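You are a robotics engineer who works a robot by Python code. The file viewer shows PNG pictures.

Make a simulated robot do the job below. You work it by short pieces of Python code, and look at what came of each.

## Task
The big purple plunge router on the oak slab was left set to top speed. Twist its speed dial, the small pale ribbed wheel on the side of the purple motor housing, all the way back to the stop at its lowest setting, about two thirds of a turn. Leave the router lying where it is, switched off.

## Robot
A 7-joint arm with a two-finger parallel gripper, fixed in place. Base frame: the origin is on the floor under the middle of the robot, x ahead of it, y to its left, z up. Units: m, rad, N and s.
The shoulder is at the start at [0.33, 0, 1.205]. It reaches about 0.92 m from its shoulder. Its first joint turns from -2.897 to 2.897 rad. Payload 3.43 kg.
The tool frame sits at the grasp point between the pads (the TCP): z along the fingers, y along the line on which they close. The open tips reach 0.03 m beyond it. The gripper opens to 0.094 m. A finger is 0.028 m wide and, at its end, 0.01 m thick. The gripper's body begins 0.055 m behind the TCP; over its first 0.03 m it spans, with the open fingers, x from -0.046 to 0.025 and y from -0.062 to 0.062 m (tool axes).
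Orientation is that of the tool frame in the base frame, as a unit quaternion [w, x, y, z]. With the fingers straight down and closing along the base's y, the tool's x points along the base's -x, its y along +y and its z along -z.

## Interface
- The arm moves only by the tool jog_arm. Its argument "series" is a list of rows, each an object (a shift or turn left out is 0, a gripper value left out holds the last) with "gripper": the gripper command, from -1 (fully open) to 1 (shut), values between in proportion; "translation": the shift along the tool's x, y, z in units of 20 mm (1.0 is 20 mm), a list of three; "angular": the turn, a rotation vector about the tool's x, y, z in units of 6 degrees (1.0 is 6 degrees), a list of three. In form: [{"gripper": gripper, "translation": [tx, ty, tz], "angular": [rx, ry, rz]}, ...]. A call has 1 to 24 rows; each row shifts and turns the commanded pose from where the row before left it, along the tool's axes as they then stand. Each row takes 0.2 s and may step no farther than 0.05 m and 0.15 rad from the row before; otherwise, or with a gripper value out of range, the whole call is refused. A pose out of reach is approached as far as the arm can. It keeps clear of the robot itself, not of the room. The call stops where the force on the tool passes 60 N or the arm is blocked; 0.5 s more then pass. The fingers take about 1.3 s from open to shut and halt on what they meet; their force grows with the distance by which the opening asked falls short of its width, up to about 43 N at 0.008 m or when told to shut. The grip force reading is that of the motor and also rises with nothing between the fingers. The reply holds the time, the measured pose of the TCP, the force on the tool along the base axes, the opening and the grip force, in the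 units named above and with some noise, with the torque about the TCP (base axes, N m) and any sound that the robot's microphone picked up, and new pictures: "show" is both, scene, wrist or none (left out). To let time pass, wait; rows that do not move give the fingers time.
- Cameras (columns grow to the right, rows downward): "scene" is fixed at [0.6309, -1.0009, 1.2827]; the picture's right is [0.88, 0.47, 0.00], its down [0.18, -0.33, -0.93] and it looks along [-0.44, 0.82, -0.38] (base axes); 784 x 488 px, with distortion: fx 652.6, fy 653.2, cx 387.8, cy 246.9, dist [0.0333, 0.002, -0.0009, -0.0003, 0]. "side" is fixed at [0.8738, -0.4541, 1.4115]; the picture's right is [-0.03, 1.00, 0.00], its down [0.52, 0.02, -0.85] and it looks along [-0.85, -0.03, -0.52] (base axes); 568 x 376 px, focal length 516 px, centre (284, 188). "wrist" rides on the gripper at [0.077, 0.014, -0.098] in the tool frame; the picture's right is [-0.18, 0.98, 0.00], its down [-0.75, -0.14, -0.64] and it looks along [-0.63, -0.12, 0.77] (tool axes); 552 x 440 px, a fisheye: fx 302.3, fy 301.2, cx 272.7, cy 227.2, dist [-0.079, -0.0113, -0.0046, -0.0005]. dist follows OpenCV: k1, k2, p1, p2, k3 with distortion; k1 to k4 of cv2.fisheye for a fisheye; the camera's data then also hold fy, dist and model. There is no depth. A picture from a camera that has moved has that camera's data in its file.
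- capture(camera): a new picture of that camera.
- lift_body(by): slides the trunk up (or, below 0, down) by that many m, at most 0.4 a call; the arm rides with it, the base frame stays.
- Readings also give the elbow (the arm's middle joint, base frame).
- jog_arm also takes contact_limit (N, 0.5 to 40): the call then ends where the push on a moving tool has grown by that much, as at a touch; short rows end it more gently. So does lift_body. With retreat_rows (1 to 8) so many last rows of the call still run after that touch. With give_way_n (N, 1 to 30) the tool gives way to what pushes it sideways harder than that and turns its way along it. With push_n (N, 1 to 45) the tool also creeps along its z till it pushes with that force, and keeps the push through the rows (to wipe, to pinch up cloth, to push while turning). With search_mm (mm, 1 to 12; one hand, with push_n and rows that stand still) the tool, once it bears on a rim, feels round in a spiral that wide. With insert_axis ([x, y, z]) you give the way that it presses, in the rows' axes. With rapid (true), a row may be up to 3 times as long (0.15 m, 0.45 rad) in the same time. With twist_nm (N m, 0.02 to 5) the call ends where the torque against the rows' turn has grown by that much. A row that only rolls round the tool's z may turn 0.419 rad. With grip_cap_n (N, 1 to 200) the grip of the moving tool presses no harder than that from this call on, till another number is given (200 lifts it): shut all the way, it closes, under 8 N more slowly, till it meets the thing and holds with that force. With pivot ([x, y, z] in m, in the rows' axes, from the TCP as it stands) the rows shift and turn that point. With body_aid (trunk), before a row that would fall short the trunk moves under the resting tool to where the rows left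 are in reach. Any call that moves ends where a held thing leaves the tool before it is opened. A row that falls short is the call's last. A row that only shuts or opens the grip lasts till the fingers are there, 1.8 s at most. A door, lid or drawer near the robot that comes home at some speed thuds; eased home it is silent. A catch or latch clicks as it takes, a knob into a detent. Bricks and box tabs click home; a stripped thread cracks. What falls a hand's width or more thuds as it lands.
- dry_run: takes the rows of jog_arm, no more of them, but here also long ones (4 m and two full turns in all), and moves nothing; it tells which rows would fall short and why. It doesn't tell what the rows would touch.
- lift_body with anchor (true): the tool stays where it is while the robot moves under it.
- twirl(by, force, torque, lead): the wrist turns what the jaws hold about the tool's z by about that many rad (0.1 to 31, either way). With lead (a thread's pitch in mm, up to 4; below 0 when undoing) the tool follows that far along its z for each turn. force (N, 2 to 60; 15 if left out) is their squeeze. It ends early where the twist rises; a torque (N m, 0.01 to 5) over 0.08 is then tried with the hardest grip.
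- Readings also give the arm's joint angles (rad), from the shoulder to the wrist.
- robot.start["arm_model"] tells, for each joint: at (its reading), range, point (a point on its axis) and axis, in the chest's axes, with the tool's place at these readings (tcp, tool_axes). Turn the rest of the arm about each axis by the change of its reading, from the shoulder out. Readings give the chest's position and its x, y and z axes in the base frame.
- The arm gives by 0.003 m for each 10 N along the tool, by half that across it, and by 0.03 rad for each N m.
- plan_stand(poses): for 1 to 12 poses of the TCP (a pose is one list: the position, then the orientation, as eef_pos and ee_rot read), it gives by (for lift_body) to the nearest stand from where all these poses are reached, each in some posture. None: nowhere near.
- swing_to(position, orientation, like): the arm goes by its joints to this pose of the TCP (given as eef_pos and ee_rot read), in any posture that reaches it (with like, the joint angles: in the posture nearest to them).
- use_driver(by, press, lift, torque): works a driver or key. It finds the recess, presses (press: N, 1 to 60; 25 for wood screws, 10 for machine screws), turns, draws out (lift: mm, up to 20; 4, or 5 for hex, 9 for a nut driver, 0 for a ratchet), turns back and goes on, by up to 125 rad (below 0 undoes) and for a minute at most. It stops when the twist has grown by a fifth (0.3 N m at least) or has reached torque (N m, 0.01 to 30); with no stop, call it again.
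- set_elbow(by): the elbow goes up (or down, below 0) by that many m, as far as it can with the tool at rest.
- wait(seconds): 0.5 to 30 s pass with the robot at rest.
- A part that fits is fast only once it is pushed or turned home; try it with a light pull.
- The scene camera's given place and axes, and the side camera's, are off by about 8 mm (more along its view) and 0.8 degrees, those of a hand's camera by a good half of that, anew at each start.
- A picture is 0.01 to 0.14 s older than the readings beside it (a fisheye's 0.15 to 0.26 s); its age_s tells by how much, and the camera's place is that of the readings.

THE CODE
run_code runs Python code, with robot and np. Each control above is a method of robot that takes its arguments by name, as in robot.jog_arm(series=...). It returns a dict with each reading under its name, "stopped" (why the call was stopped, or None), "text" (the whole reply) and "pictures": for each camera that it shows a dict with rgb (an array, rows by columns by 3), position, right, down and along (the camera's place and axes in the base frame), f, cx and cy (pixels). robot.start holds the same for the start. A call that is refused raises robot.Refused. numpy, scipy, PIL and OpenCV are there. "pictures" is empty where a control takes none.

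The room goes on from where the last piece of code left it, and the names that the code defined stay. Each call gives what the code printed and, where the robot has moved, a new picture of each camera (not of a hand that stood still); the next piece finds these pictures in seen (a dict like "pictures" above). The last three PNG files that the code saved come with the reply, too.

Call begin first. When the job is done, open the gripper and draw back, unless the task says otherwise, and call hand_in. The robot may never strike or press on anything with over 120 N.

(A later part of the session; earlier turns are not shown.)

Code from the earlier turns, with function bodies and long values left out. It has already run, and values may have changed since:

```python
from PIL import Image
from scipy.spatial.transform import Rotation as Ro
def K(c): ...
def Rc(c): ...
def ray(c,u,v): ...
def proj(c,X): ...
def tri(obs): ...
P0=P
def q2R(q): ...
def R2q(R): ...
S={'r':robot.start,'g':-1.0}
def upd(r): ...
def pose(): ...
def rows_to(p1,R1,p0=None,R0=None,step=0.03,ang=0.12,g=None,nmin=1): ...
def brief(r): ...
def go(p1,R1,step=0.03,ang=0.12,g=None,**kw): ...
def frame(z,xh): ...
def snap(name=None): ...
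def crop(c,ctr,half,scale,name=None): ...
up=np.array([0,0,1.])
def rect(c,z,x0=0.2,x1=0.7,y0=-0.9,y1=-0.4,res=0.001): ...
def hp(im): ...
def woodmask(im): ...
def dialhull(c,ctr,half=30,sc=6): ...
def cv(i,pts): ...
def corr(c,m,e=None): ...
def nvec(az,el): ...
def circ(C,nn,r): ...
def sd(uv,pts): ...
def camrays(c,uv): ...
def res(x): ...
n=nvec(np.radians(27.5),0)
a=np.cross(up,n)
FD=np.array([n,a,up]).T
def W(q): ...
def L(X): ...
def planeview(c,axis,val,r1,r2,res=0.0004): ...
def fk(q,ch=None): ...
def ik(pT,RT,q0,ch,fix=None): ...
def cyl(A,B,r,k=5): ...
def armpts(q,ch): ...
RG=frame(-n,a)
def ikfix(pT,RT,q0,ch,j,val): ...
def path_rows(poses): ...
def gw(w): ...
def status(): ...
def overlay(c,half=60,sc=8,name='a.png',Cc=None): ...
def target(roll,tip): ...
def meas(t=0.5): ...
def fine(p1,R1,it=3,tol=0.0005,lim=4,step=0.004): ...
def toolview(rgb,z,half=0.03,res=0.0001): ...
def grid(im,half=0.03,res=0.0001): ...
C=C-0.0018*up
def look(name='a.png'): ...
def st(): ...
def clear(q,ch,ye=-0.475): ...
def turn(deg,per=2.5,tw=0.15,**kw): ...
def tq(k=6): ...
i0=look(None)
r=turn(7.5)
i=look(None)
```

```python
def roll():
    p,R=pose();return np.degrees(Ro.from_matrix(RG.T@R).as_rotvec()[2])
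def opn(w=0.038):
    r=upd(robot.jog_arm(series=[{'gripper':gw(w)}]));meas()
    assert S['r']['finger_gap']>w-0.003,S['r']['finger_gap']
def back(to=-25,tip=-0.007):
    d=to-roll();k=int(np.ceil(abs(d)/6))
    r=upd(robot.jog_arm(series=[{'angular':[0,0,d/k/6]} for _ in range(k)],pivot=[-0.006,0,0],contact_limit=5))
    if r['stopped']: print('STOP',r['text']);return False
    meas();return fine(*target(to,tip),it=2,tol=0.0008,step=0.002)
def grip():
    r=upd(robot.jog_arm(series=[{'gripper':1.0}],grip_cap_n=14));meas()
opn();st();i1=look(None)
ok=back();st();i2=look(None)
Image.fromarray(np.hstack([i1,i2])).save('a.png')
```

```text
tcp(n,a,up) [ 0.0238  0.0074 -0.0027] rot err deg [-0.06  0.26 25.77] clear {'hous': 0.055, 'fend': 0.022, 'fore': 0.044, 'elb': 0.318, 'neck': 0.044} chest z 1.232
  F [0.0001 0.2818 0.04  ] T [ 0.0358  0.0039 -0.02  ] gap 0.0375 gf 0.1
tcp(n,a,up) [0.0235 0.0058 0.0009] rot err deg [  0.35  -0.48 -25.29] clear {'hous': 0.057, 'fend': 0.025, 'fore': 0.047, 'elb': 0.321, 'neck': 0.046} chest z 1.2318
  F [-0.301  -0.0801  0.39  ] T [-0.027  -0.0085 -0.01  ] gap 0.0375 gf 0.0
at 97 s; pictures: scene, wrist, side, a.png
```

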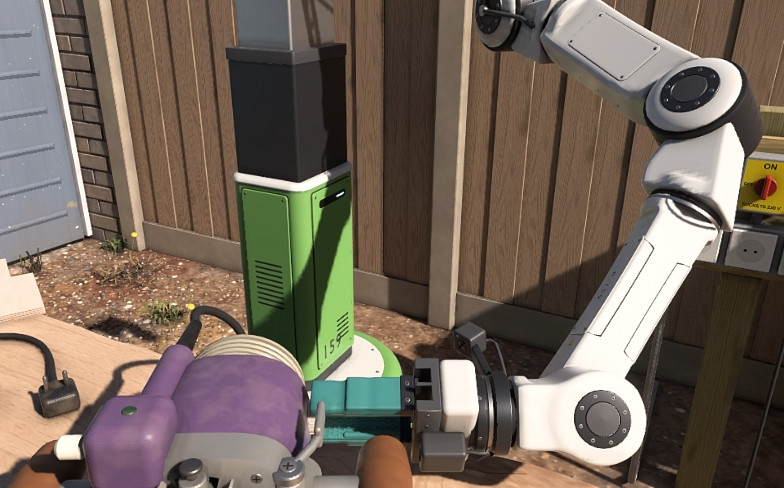

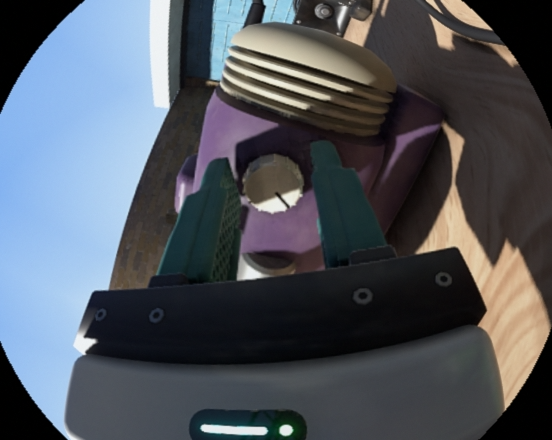

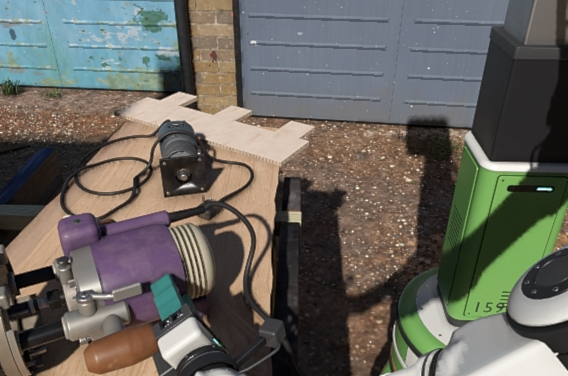

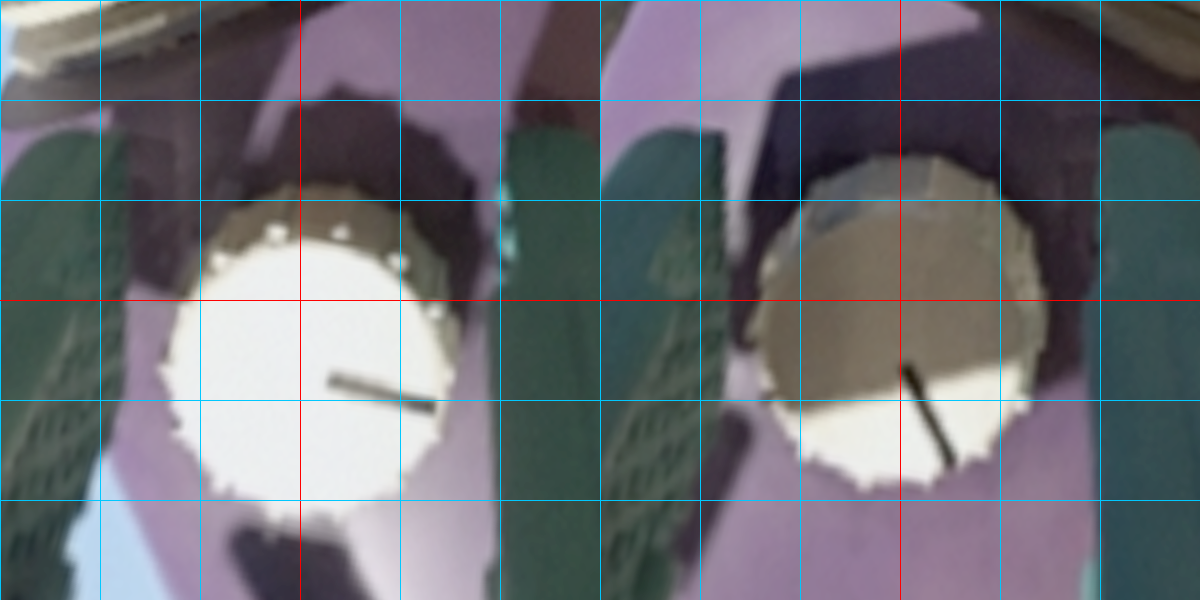

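```python
r=upd(robot.jog_arm(series=[{'translation':[0.04,-0.05,0]}]));meas();st()
grip();st();i1=look(None)
r=turn(20-roll(),per=3);tq();st();i2=look(None)
Image.fromarray(np.hstack([i1,i2])).save('a.png')
```

```text
tcp(n,a,up) [0.0237 0.0066 0.0015] rot err deg [  0.35  -0.48 -25.29] clear {'hous': 0.058, 'fend': 0.026, 'fore': 0.048, 'elb': 0.321, 'neck': 0.047} chest z 1.2318
  F [0.0136 0.286  0.16  ] T [ 0.0135  0.0043 -0.02  ] gap 0.0375 gf 0.0
tcp(n,a,up) [0.0241 0.007  0.0039] rot err deg [  0.56  -0.3  -25.17] clear {'hous': 0.058, 'fend': 0.026, 'fore': 0.048, 'elb': 0.321, 'neck': 0.047} chest z 1.2318
  F [0.0384 0.1604 4.3   ] T [-0.0312  0.005  -0.05  ] gap 0.0278 gf 13.3
  dial torque -0.025 F [-0.6782  0.4658  0.55  ]
tcp(n,a,up) [ 0.0234  0.0074 -0.0011] rot err deg [-0.14 -0.5  19.53] clear {'hous': 0.058, 'fend': 0.014, 'fore': 0.036, 'elb': 0.312, 'neck': 0.045} chest z 1.2318
  F [-0.6086 -0.0214  0.8   ] T [-0.0547 -0.0617  0.05  ] gap 0.0278 gf 13.1
at 105 s; pictures: scene, wrist, side, a.png
```

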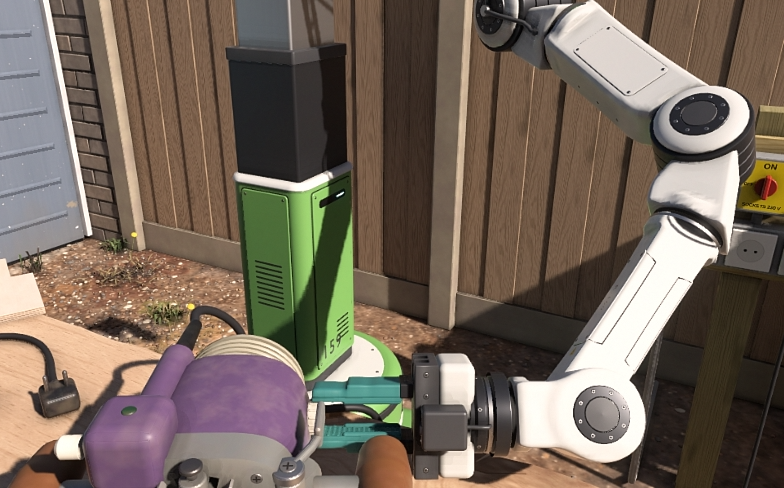

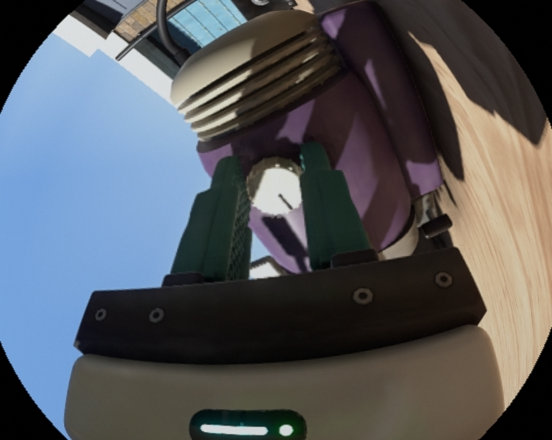

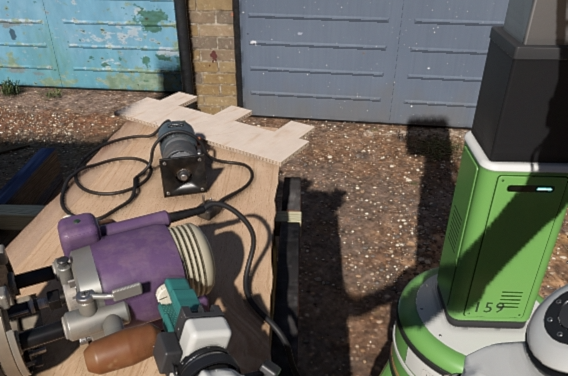

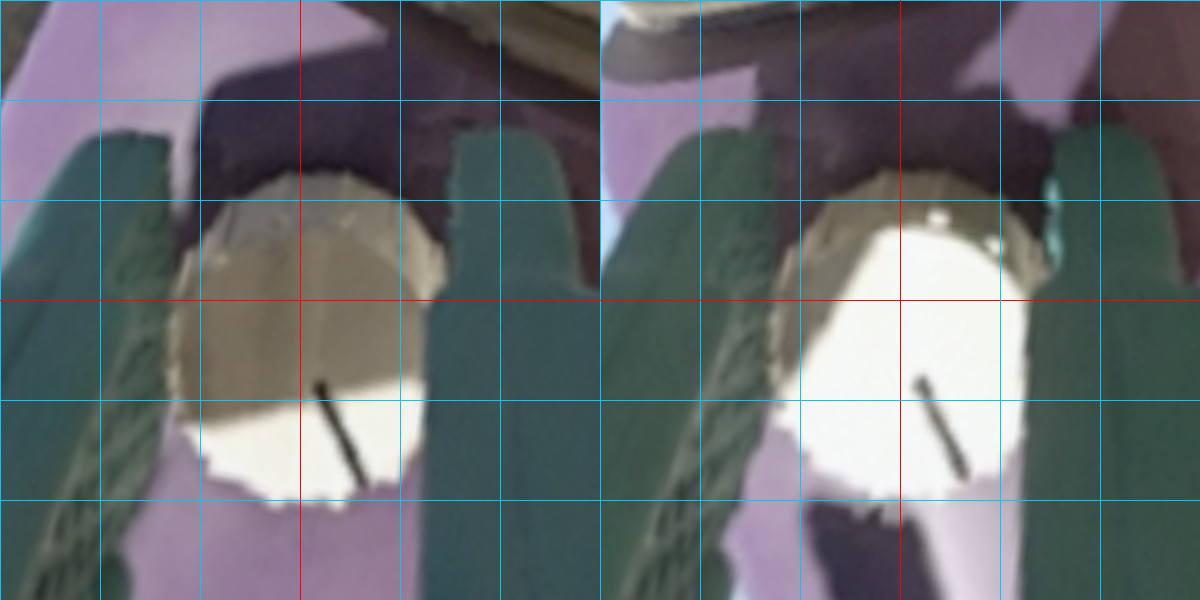

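```python
C=C+0.0012*a+0.0011*up
def stroke(tw=0.15,per=3):
    opn()
    if clear(np.array(S['r']['joint angles']),np.array(S['r']['chest position']))['fend']<0.021:
        upd(robot.set_elbow(by=0.02));meas()
    if not back(): return None
    st();i1=look(None);r0=roll()
    grip();st()
    assert 0.025<S['r']['finger_gap']<0.031 and np.linalg.norm(S['r']['mean force'])<8
    r=turn(20-roll(),per=per,tw=tw);tq(3);st();print('rolled',r0,roll())
    return r,np.vstack([i1,look(None)])
ims=[]
for k in range(3):
    o=stroke()
    if o is None: break
    ims.append(o[1])
    if o[0]['stopped']: break
Image.fromarray(np.hstack(ims)).resize((400*len(ims),800)).save('a.png')
```

```text
tcp(n,a,up) [0.0233 0.0053 0.002 ] rot err deg [ -0.    -0.18 -25.04] clear {'hous': 0.06, 'fend': 0.029, 'fore': 0.052, 'elb': 0.325, 'neck': 0.049} chest z 1.231
  F [ 0.0621 -0.0323 -0.35  ] T [-0.0174  0.0316  0.01  ] gap 0.0377 gf 0.0
tcp(n,a,up) [0.0238 0.0051 0.0031] rot err deg [ -0.32  -0.12 -25.13] clear {'hous': 0.06, 'fend': 0.03, 'fore': 0.053, 'elb': 0.326, 'neck': 0.05} chest z 1.231
  F [-0.3889  0.8338 -1.15  ] T [ 0.0089 -0.0046  0.02  ] gap 0.0276 gf 12.6
  dial torque -0.015 F [-0.0794 -0.2969 -0.2   ]
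tcp(n,a,up) [ 0.0233  0.005  -0.0022] rot err deg [-0.45 -0.16 20.2 ] clear {'hous': 0.058, 'fend': 0.018, 'fore': 0.039, 'elb': 0.315, 'neck': 0.045} chest z 1.231
  F [-0.0139 -0.0266 -0.16  ] T [-0.0092 -0.0177  0.02  ] gap 0.0277 gf 12.9
rolled -25.04121126847183 20.198825451493477
tcp(n,a,up) [0.0223 0.0057 0.0022] rot err deg [ -0.03   0.29 -25.15] clear {'hous': 0.059, 'fend': 0.027, 'fore': 0.05, 'elb': 0.323, 'neck': 0.049} chest z 1.2314
  F [0.2893 0.1876 0.04  ] T [0.0046 0.0089 0.01  ] gap 0.0379 gf 0.1
tcp(n,a,up) [0.0229 0.0071 0.0028] rot err deg [ -0.1    0.25 -25.18] clear {'hous': 0.06, 'fend': 0.028, 'fore': 0.051, 'elb': 0.324, 'neck': 0.049} chest z 1.2314
  F [2.1727 1.0335 0.    ] T [0.0004 0.0224 0.01  ] gap 0.0276 gf 12.6
  dial torque 0.003 F [-1.9482  3.0434  0.7   ]
tcp(n,a,up) [ 0.0223  0.0063 -0.0015] rot err deg [-0.14  0.42 20.01] clear {'hous': 0.058, 'fend': 0.015, 'fore': 0.037, 'elb': 0.312, 'neck': 0.044} chest z 1.2315
  F [-1.1414  3.7847  0.93  ] T [-0.0235 -0.0667 -0.07  ] gap 0.0278 gf 12.8
rolled -25.149343607077952 20.013186743268303
tcp(n,a,up) [0.0236 0.0052 0.0019] rot err deg [  0.22  -0.18 -25.09] clear {'hous': 0.06, 'fend': 0.028, 'fore': 0.05, 'elb': 0.323, 'neck': 0.049} chest z 1.2317
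  F [-0.0529  0.0501  0.05  ] T [0.0096 0.0401 0.03  ] gap 0.0378 gf 0.0
tcp(n,a,up) [0.0238 0.0051 0.0019] rot err deg [  0.15  -0.23 -25.12] clear {'hous': 0.061, 'fend': 0.028, 'fore': 0.05, 'elb': 0.323, 'neck': 0.05} chest z 1.2317
  F [-0.223   0.5896  0.1   ] T [ 0.0397 -0.032   0.02  ] gap 0.0276 gf 12.5
  dial torque 0.028 F [-0.5581  0.516   0.4333]
tcp(n,a,up) [ 0.0222  0.0052 -0.003 ] rot err deg [-0.08  0.09 19.75] clear {'hous': 0.059, 'fend': 0.013, 'fore': 0.036, 'elb': 0.311, 'neck': 0.045} chest z 1.2317
  F [-0.6995  0.7136  0.56  ] T [ 0.0403 -0.269  -0.02  ] gap 0.0275 gf 12.6
rolled -25.094372603106976 19.75313135148923
at 149 s; pictures: scene, wrist, side, a.png
```

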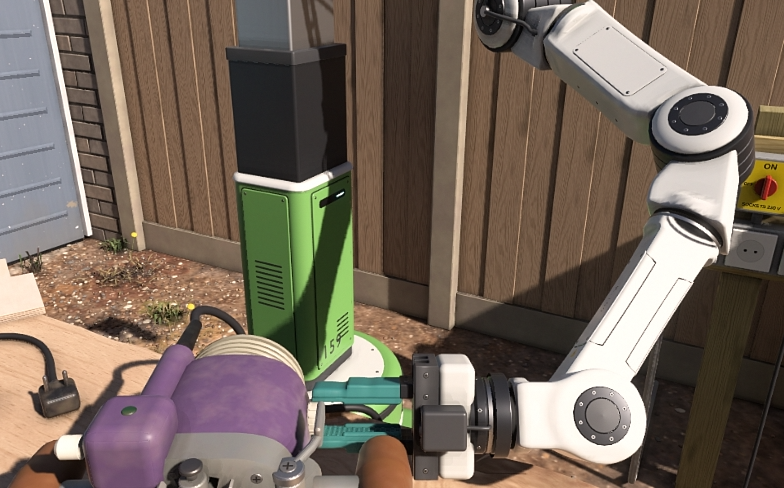

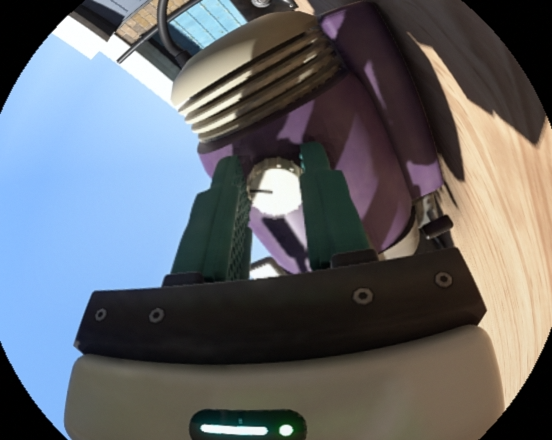

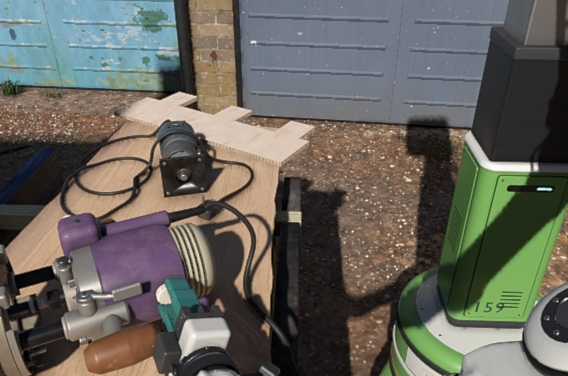

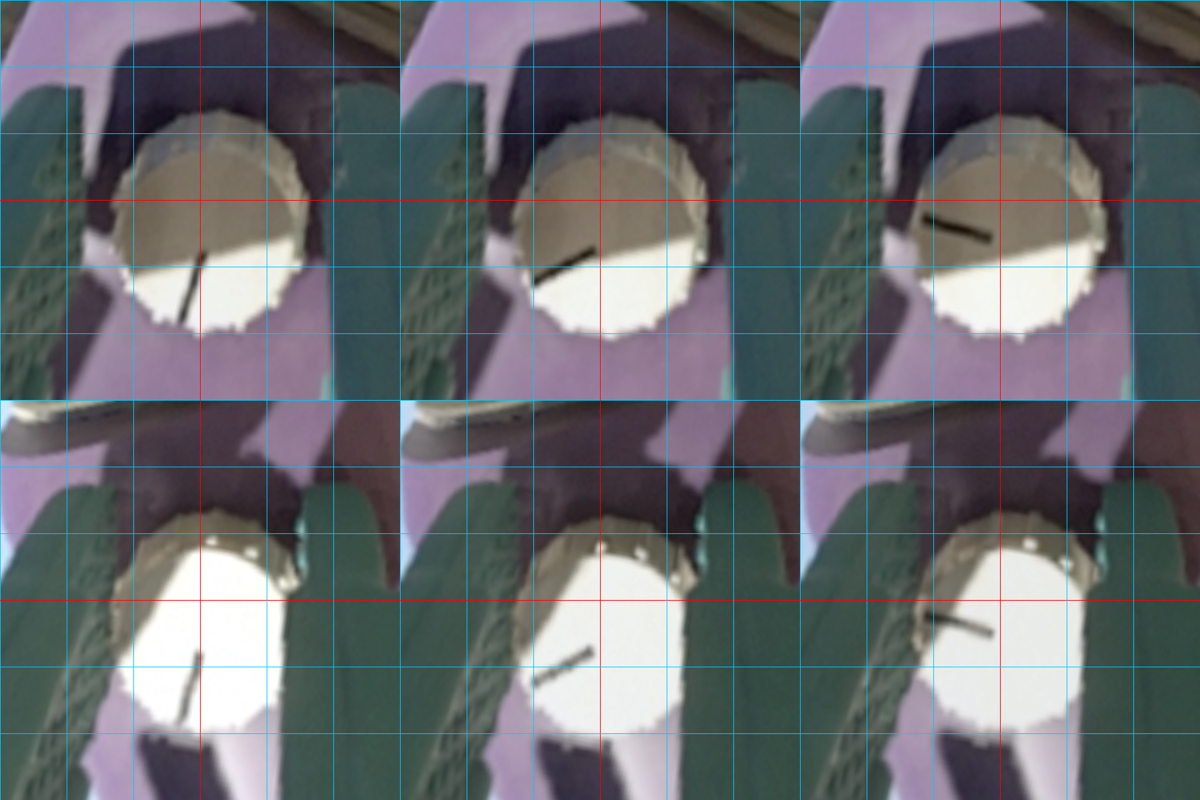

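```python
ims=[]
for k in range(2):
    o=stroke(per=2)
    if o is None: break
    ims.append(o[1])
    if o[0]['stopped']: break
Image.fromarray(np.hstack(ims)).resize((500*len(ims),1000)).save('a.png')
```

```text
tcp(n,a,up) [0.0228 0.0057 0.0025] rot err deg [ -0.03   0.07 -25.14] clear {'hous': 0.06, 'fend': 0.028, 'fore': 0.05, 'elb': 0.323, 'neck': 0.049} chest z 1.2329
  F [-0.0572 -0.2182 -0.16  ] T [-0.0089  0.0046  0.03  ] gap 0.0377 gf 0.1
tcp(n,a,up) [0.0225 0.0044 0.0012] rot err deg [  0.1    0.25 -24.88] clear {'hous': 0.059, 'fend': 0.025, 'fore': 0.048, 'elb': 0.321, 'neck': 0.048} chest z 1.2329
  F [-0.5203 -2.5589  1.    ] T [-0.0078  0.0717  0.06  ] gap 0.0278 gf 13.1
  dial torque -0.004 F [-0.3374 -3.3192  1.6   ]
tcp(n,a,up) [ 0.0233  0.0053 -0.0025] rot err deg [ 0.24  0.02 19.86] clear {'hous': 0.058, 'fend': 0.013, 'fore': 0.035, 'elb': 0.311, 'neck': 0.044} chest z 1.2329
  F [-0.4032 -3.3301  1.28  ] T [-0.0011 -0.0671  0.07  ] gap 0.0277 gf 12.0
rolled -25.137538618903093 19.85770705063049
tcp(n,a,up) [0.0222 0.0048 0.0013] rot err deg [ -0.02   0.14 -24.84] clear {'hous': 0.061, 'fend': 0.027, 'fore': 0.05, 'elb': 0.323, 'neck': 0.05} chest z 1.2321
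  F [ 0.3236 -0.1797  0.41  ] T [-0.005  -0.0312  0.01  ] gap 0.0375 gf 0.1
tcp(n,a,up) [0.0226 0.0046 0.0014] rot err deg [ -0.09  -0.05 -24.89] clear {'hous': 0.06, 'fend': 0.027, 'fore': 0.05, 'elb': 0.323, 'neck': 0.049} chest z 1.2321
  F [-0.5776 -2.7771 -0.08  ] T [-0.022   0.0227  0.09  ] gap 0.0275 gf 12.6
['stopped in row 9: the torque grew by the amount asked; the commanded pose is now the measured one']
  dial torque -0.020 F [-0.196   0.7785  2.    ]
tcp(n,a,up) [0.0221 0.0043 0.0001] rot err deg [  0.26   0.03 -10.75] clear {'hous': 0.059, 'fend': 0.023, 'fore': 0.045, 'elb': 0.318, 'neck': 0.047} chest z 1.2322
  F [-0.1894  0.1775  2.56  ] T [-0.0227 -0.022  -0.01  ] gap 0.0274 gf 12.9
rolled -24.843525608364715 -10.752238599411616
at 176 s; pictures: scene, wrist, side, a.png
```

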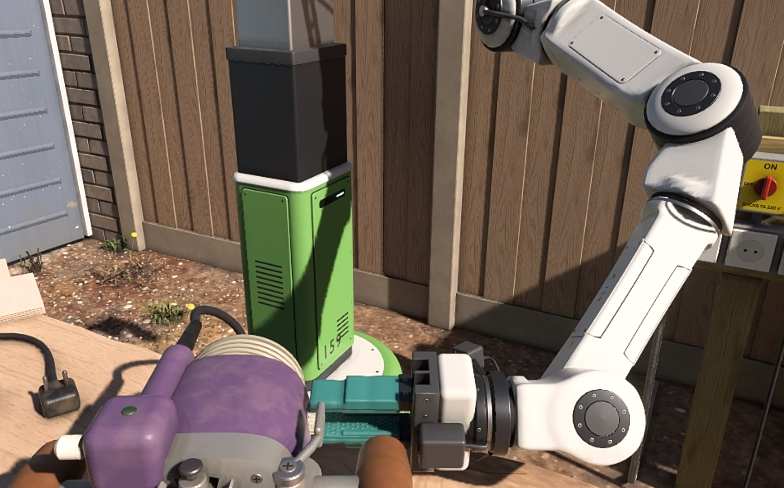

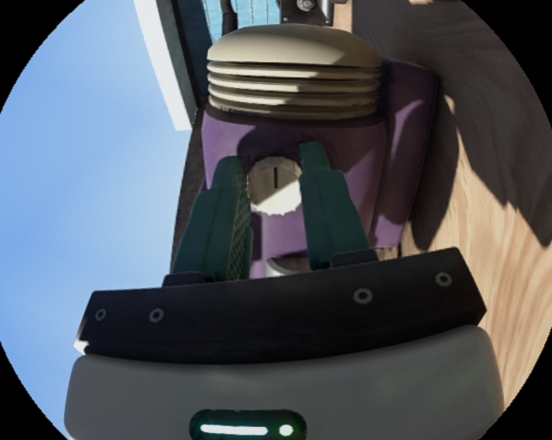

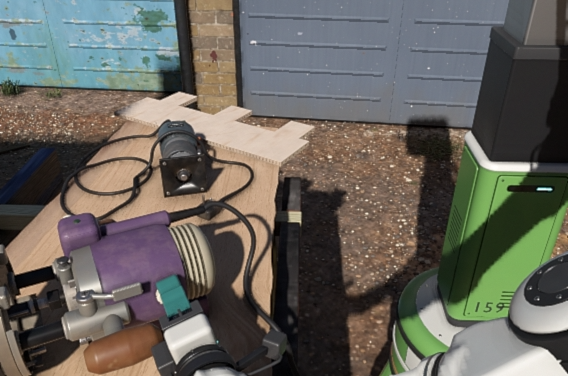

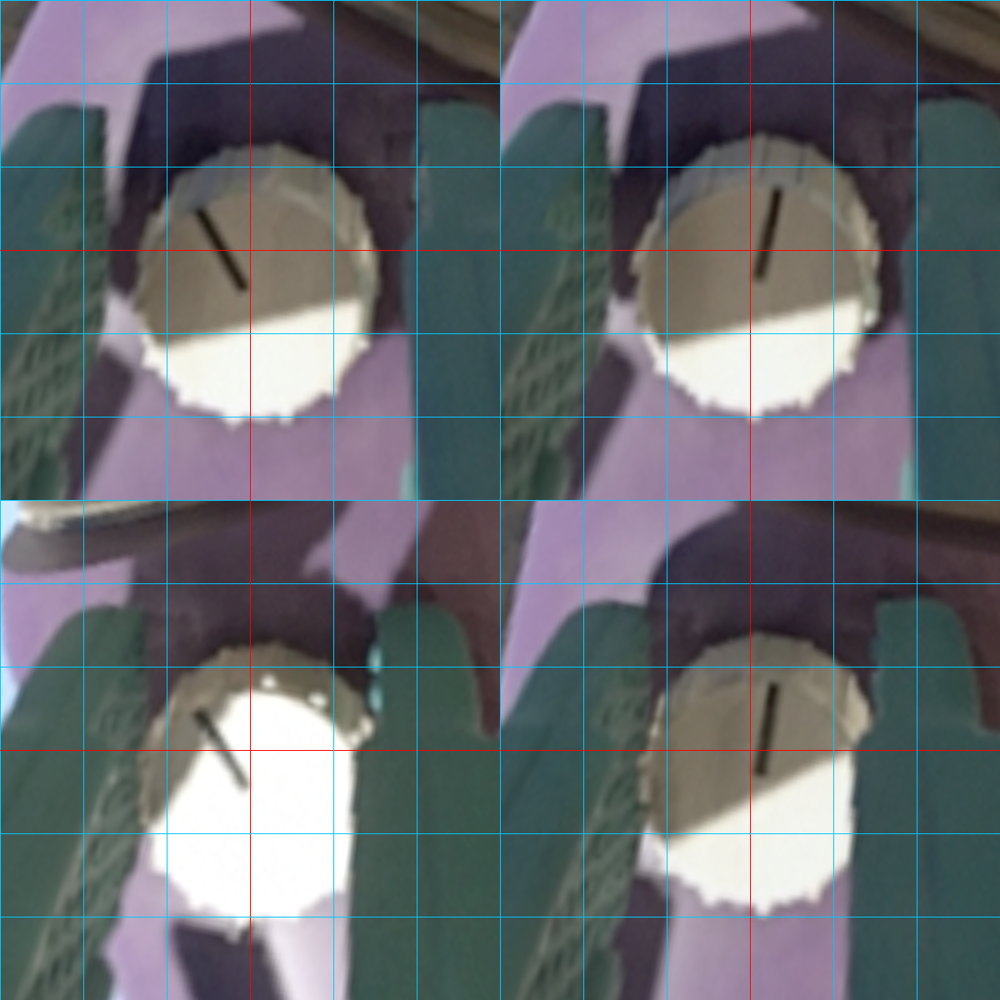

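```python
for k in range(5):
    r=turn(1.0,per=1.0,tw=0.15);T=[]
    for i in range(4):
        r2=upd(robot.jog_arm(series=[{}]));p,R=pose();f=np.array(r2['ft_force']);T.append((np.array(r2['torque'])+np.cross(p-C,f))@n)
    print(k,'roll %.2f torque %.3f'%(roll(),np.mean(T)))
    if r['stopped'] or np.mean(T)>0.06: break
st();i1=look()
```

```text
0 roll -9.78 torque 0.004
['stopped in row 1: the torque grew by the amount asked; the commanded pose is now the measured one']
1 roll -9.19 torque -0.009
tcp(n,a,up) [ 0.0221  0.0041 -0.0001] rot err deg [ 0.17  0.05 -9.19] clear {'hous': 0.059, 'fend': 0.023, 'fore': 0.045, 'elb': 0.318, 'neck': 0.048} chest z 1.2322
  F [-0.1055  0.6637  1.7   ] T [-0.049   0.0142 -0.05  ] gap 0.0274 gf 13.2
at 180 s; pictures: scene, wrist, side, a.png
```

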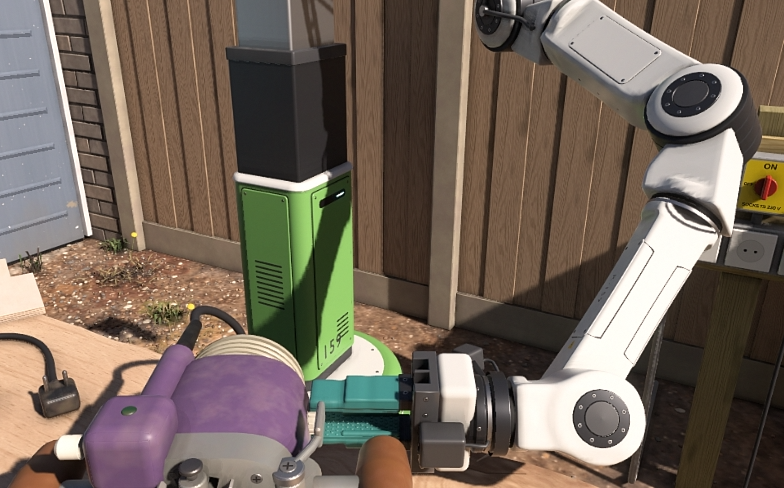

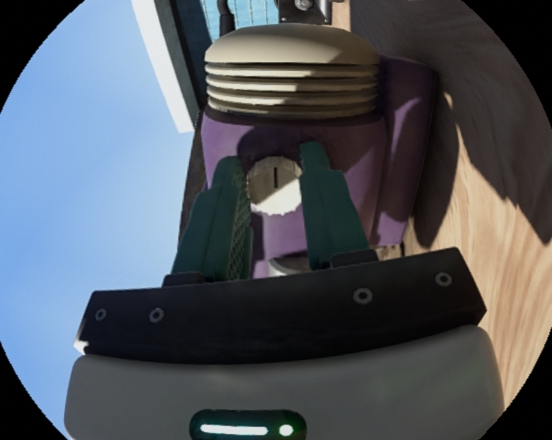

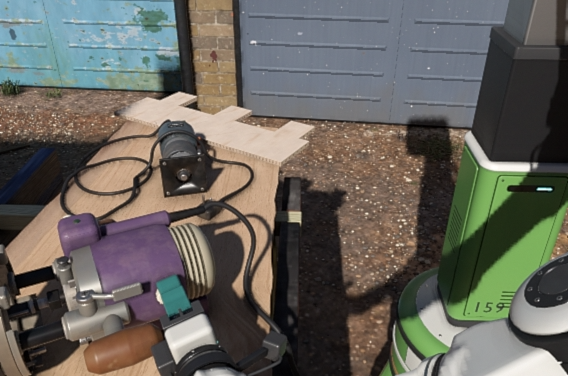

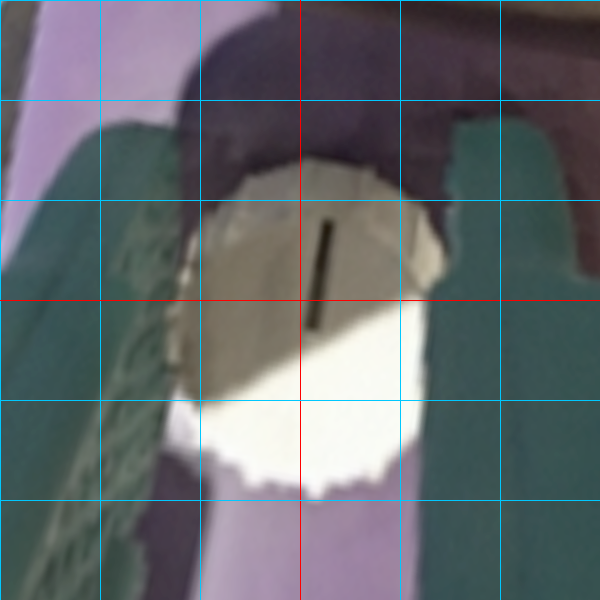

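```python
r=upd(robot.jog_arm(series=[{'angular':[0,0,0.4/6]}]));tq(4)
opn(0.042);st();i1=look(None)
p,R=pose()
r=go(p+0.04*n+0.003*a,R,step=0.005,contact_limit=6);meas();st()
fine(*target(0,0.03),it=2);st();i2=look(None)
Image.fromarray(np.hstack([i1,i2])).save('a.png')
```

```text
dial torque 0.218 F [-0.4034  0.6328  1.55  ]
tcp(n,a,up) [0.0222 0.0039 0.0002] rot err deg [ 0.23  0.05 -8.97] clear {'hous': 0.059, 'fend': 0.022, 'fore': 0.045, 'elb': 0.318, 'neck': 0.048} chest z 1.2321
  F [ 0.0372 -0.1885  0.89  ] T [-0.0266  0.0139 -0.03  ] gap 0.0415 gf 0.0
{'stopped': None, 'time': 185.4, 'eef_pos': [0.4202, -0.5837, 0.9348], 'ee_rot': [-0.414, 0.318, 0.63, -0.575], 'ft_force': [-0.6, -0.3, 0.2], 'torque': [0.0, 0.0, -0.01], 'finger_gap': 0.0415, 'gripper_force': 0.0, 'joint angles': [0.571, 1.398, 2.381, 1.299, 2.419, -1.045, 0.859], 'elbow': [0.6203, -0.2163, 1.1417]}
tcp(n,a,up) [ 0.0615  0.0076 -0.001 ] rot err deg [ 0.23  0.05 -8.97] clear {'hous': 0.058, 'fend': 0.031, 'fore': 0.058, 'elb': 0.336, 'neck': 0.047} chest z 1.2321
  F [-0.1877  0.0075  0.08  ] T [ 0.022  -0.0227  0.    ] gap 0.0415 gf 0.0
tcp(n,a,up) [0.0602 0.0067 0.0009] rot err deg [ 0.11 -0.04 -0.03] clear {'hous': 0.059, 'fend': 0.028, 'fore': 0.055, 'elb': 0.333, 'neck': 0.047} chest z 1.2321
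  F [ 0.576  -0.0631 -0.14  ] T [-0.022   0.0227  0.01  ] gap 0.0415 gf 0.1
at 189 s; pictures: scene, wrist, side, a.png
```

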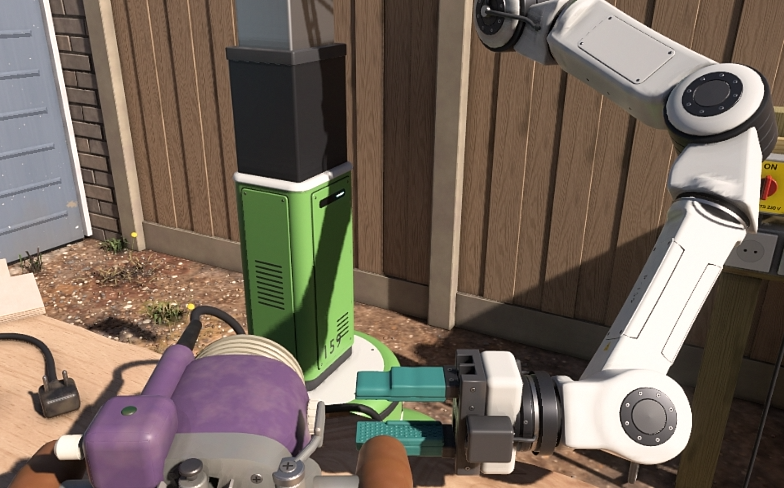

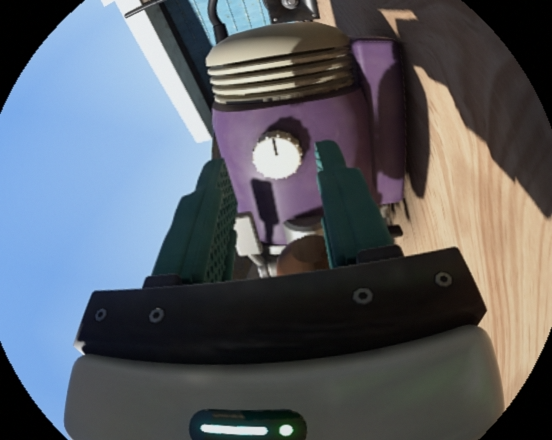

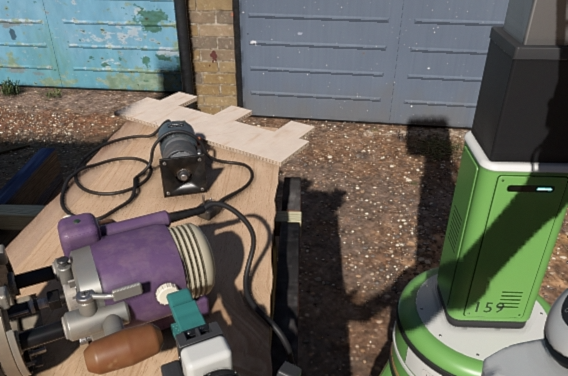

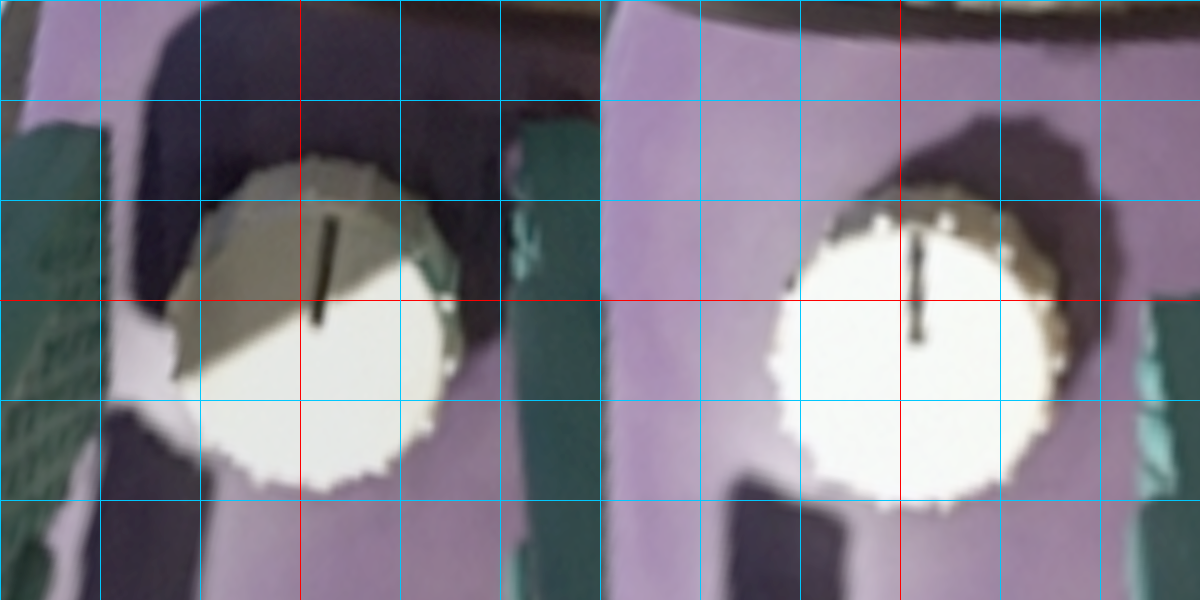

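```python
r=go(C+0.075*n+0.015*a+0.05*up,RG,step=0.01,contact_limit=8)
if not r['stopped']:
    r=go(C+0.10*n+0.02*a+0.22*up,RG,step=0.025)
    r=upd(robot.jog_arm(series=[{'gripper':-1.0}],grip_cap_n=200));meas(2);st()
c1=robot.capture(camera='scene')['pictures']['scene'];c2=robot.capture(camera='side')['pictures']['side']
b=(0,290,460,488)
Image.fromarray(np.vstack([np.array(Image.fromarray(x['rgb']).crop(b).resize((1150,495),Image.BICUBIC)) for x in (P0['scene'],c1)])).save('a.png')
b=(0,100,300,376)
Image.fromarray(np.hstack([np.array(Image.fromarray(x['rgb']).crop(b).resize((750,690),Image.BICUBIC)) for x in (P0['side'],c2)])).save('b.png')
```

```text
{'stopped': None, 'time': 191.1, 'eef_pos': [0.4275, -0.5723, 0.9878], 'ee_rot': [-0.366, 0.367, 0.608, -0.602], 'ft_force': [0.3, -0.8, -0.4], 'torque': [0.0, 0.01, 0.03], 'finger_gap': 0.0415, 'gripper_force': 0.1, 'joint angles': [0.478, 1.487, 2.316, 1.456, 2.466, -0.965, 0.965], 'elbow': [0.6444, -0.1921, 1.1785]}
{'stopped': None, 'time': 193.5, 'eef_pos': [0.4493, -0.5536, 1.1541], 'ee_rot': [0.364, -0.369, -0.603, 0.606], 'ft_force': [0.4, 0.6, -0.4], 'torque': [0.0, -0.01, 0.01], 'finger_gap': 0.0415, 'gripper_force': 0.1, 'joint angles': [0.326, 1.782, 2.159, 1.703, 2.426, -0.922, 0.798], 'elbow': [0.6687, -0.145, 1.2883]}
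tcp(n,a,up) [0.0999 0.0183 0.2181] rot err deg [0.04 0.02 0.4 ] clear {'hous': 0.284, 'fend': 0.222, 'fore': 0.242, 'elb': 0.478, 'neck': 0.266} chest z 1.2321
  F [-0.126  -0.0471  0.16  ] T [0. 0. 0.] gap 0.094 gf 0.0
at 197 s; pictures: scene, wrist, side, a.png, b.png
```

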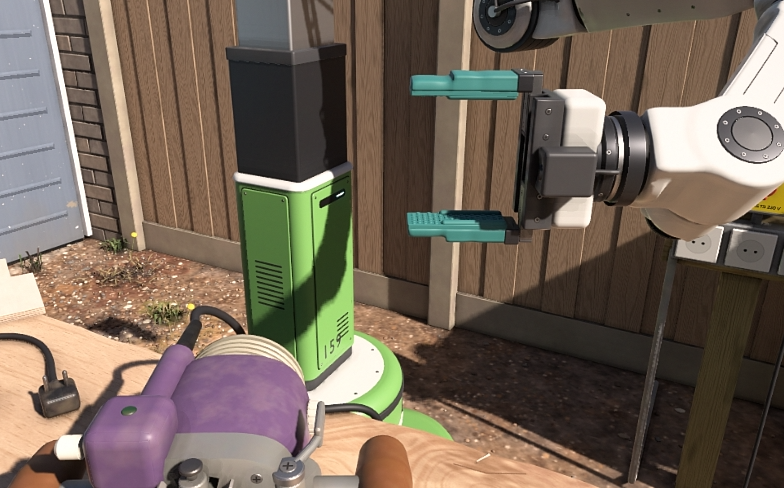

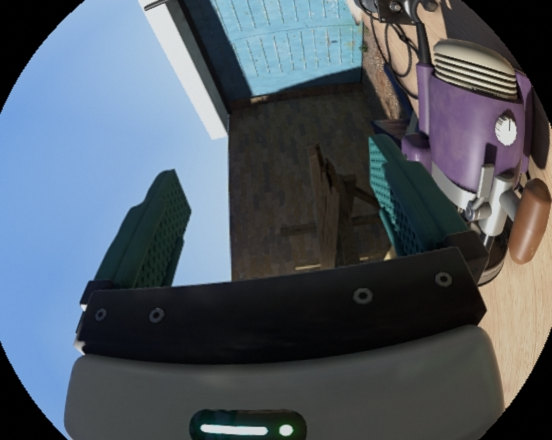

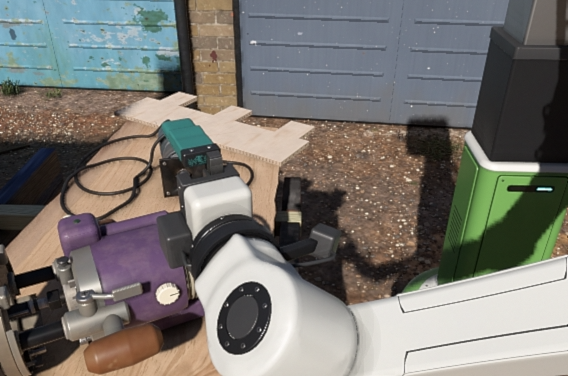

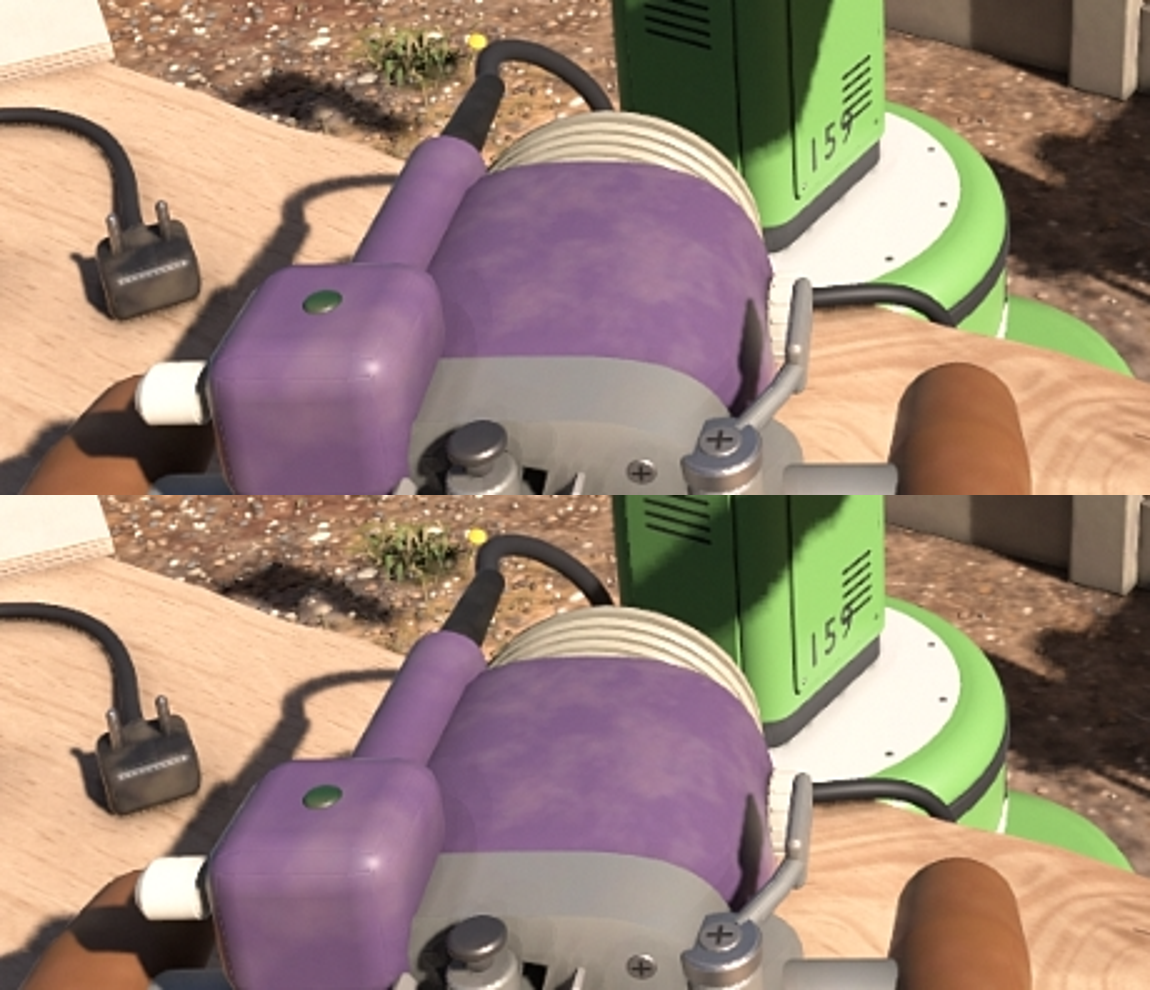

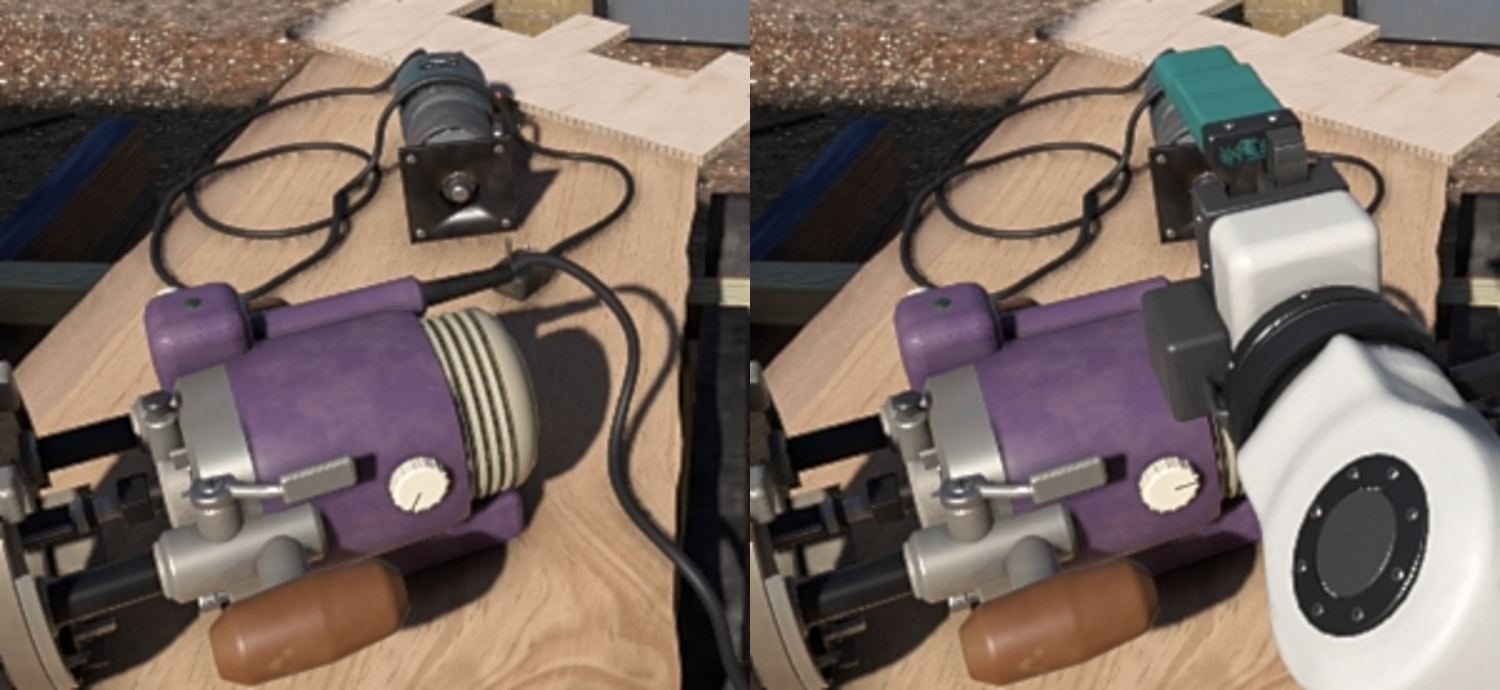

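Request:
hand_in()

```text
Handed in.
```

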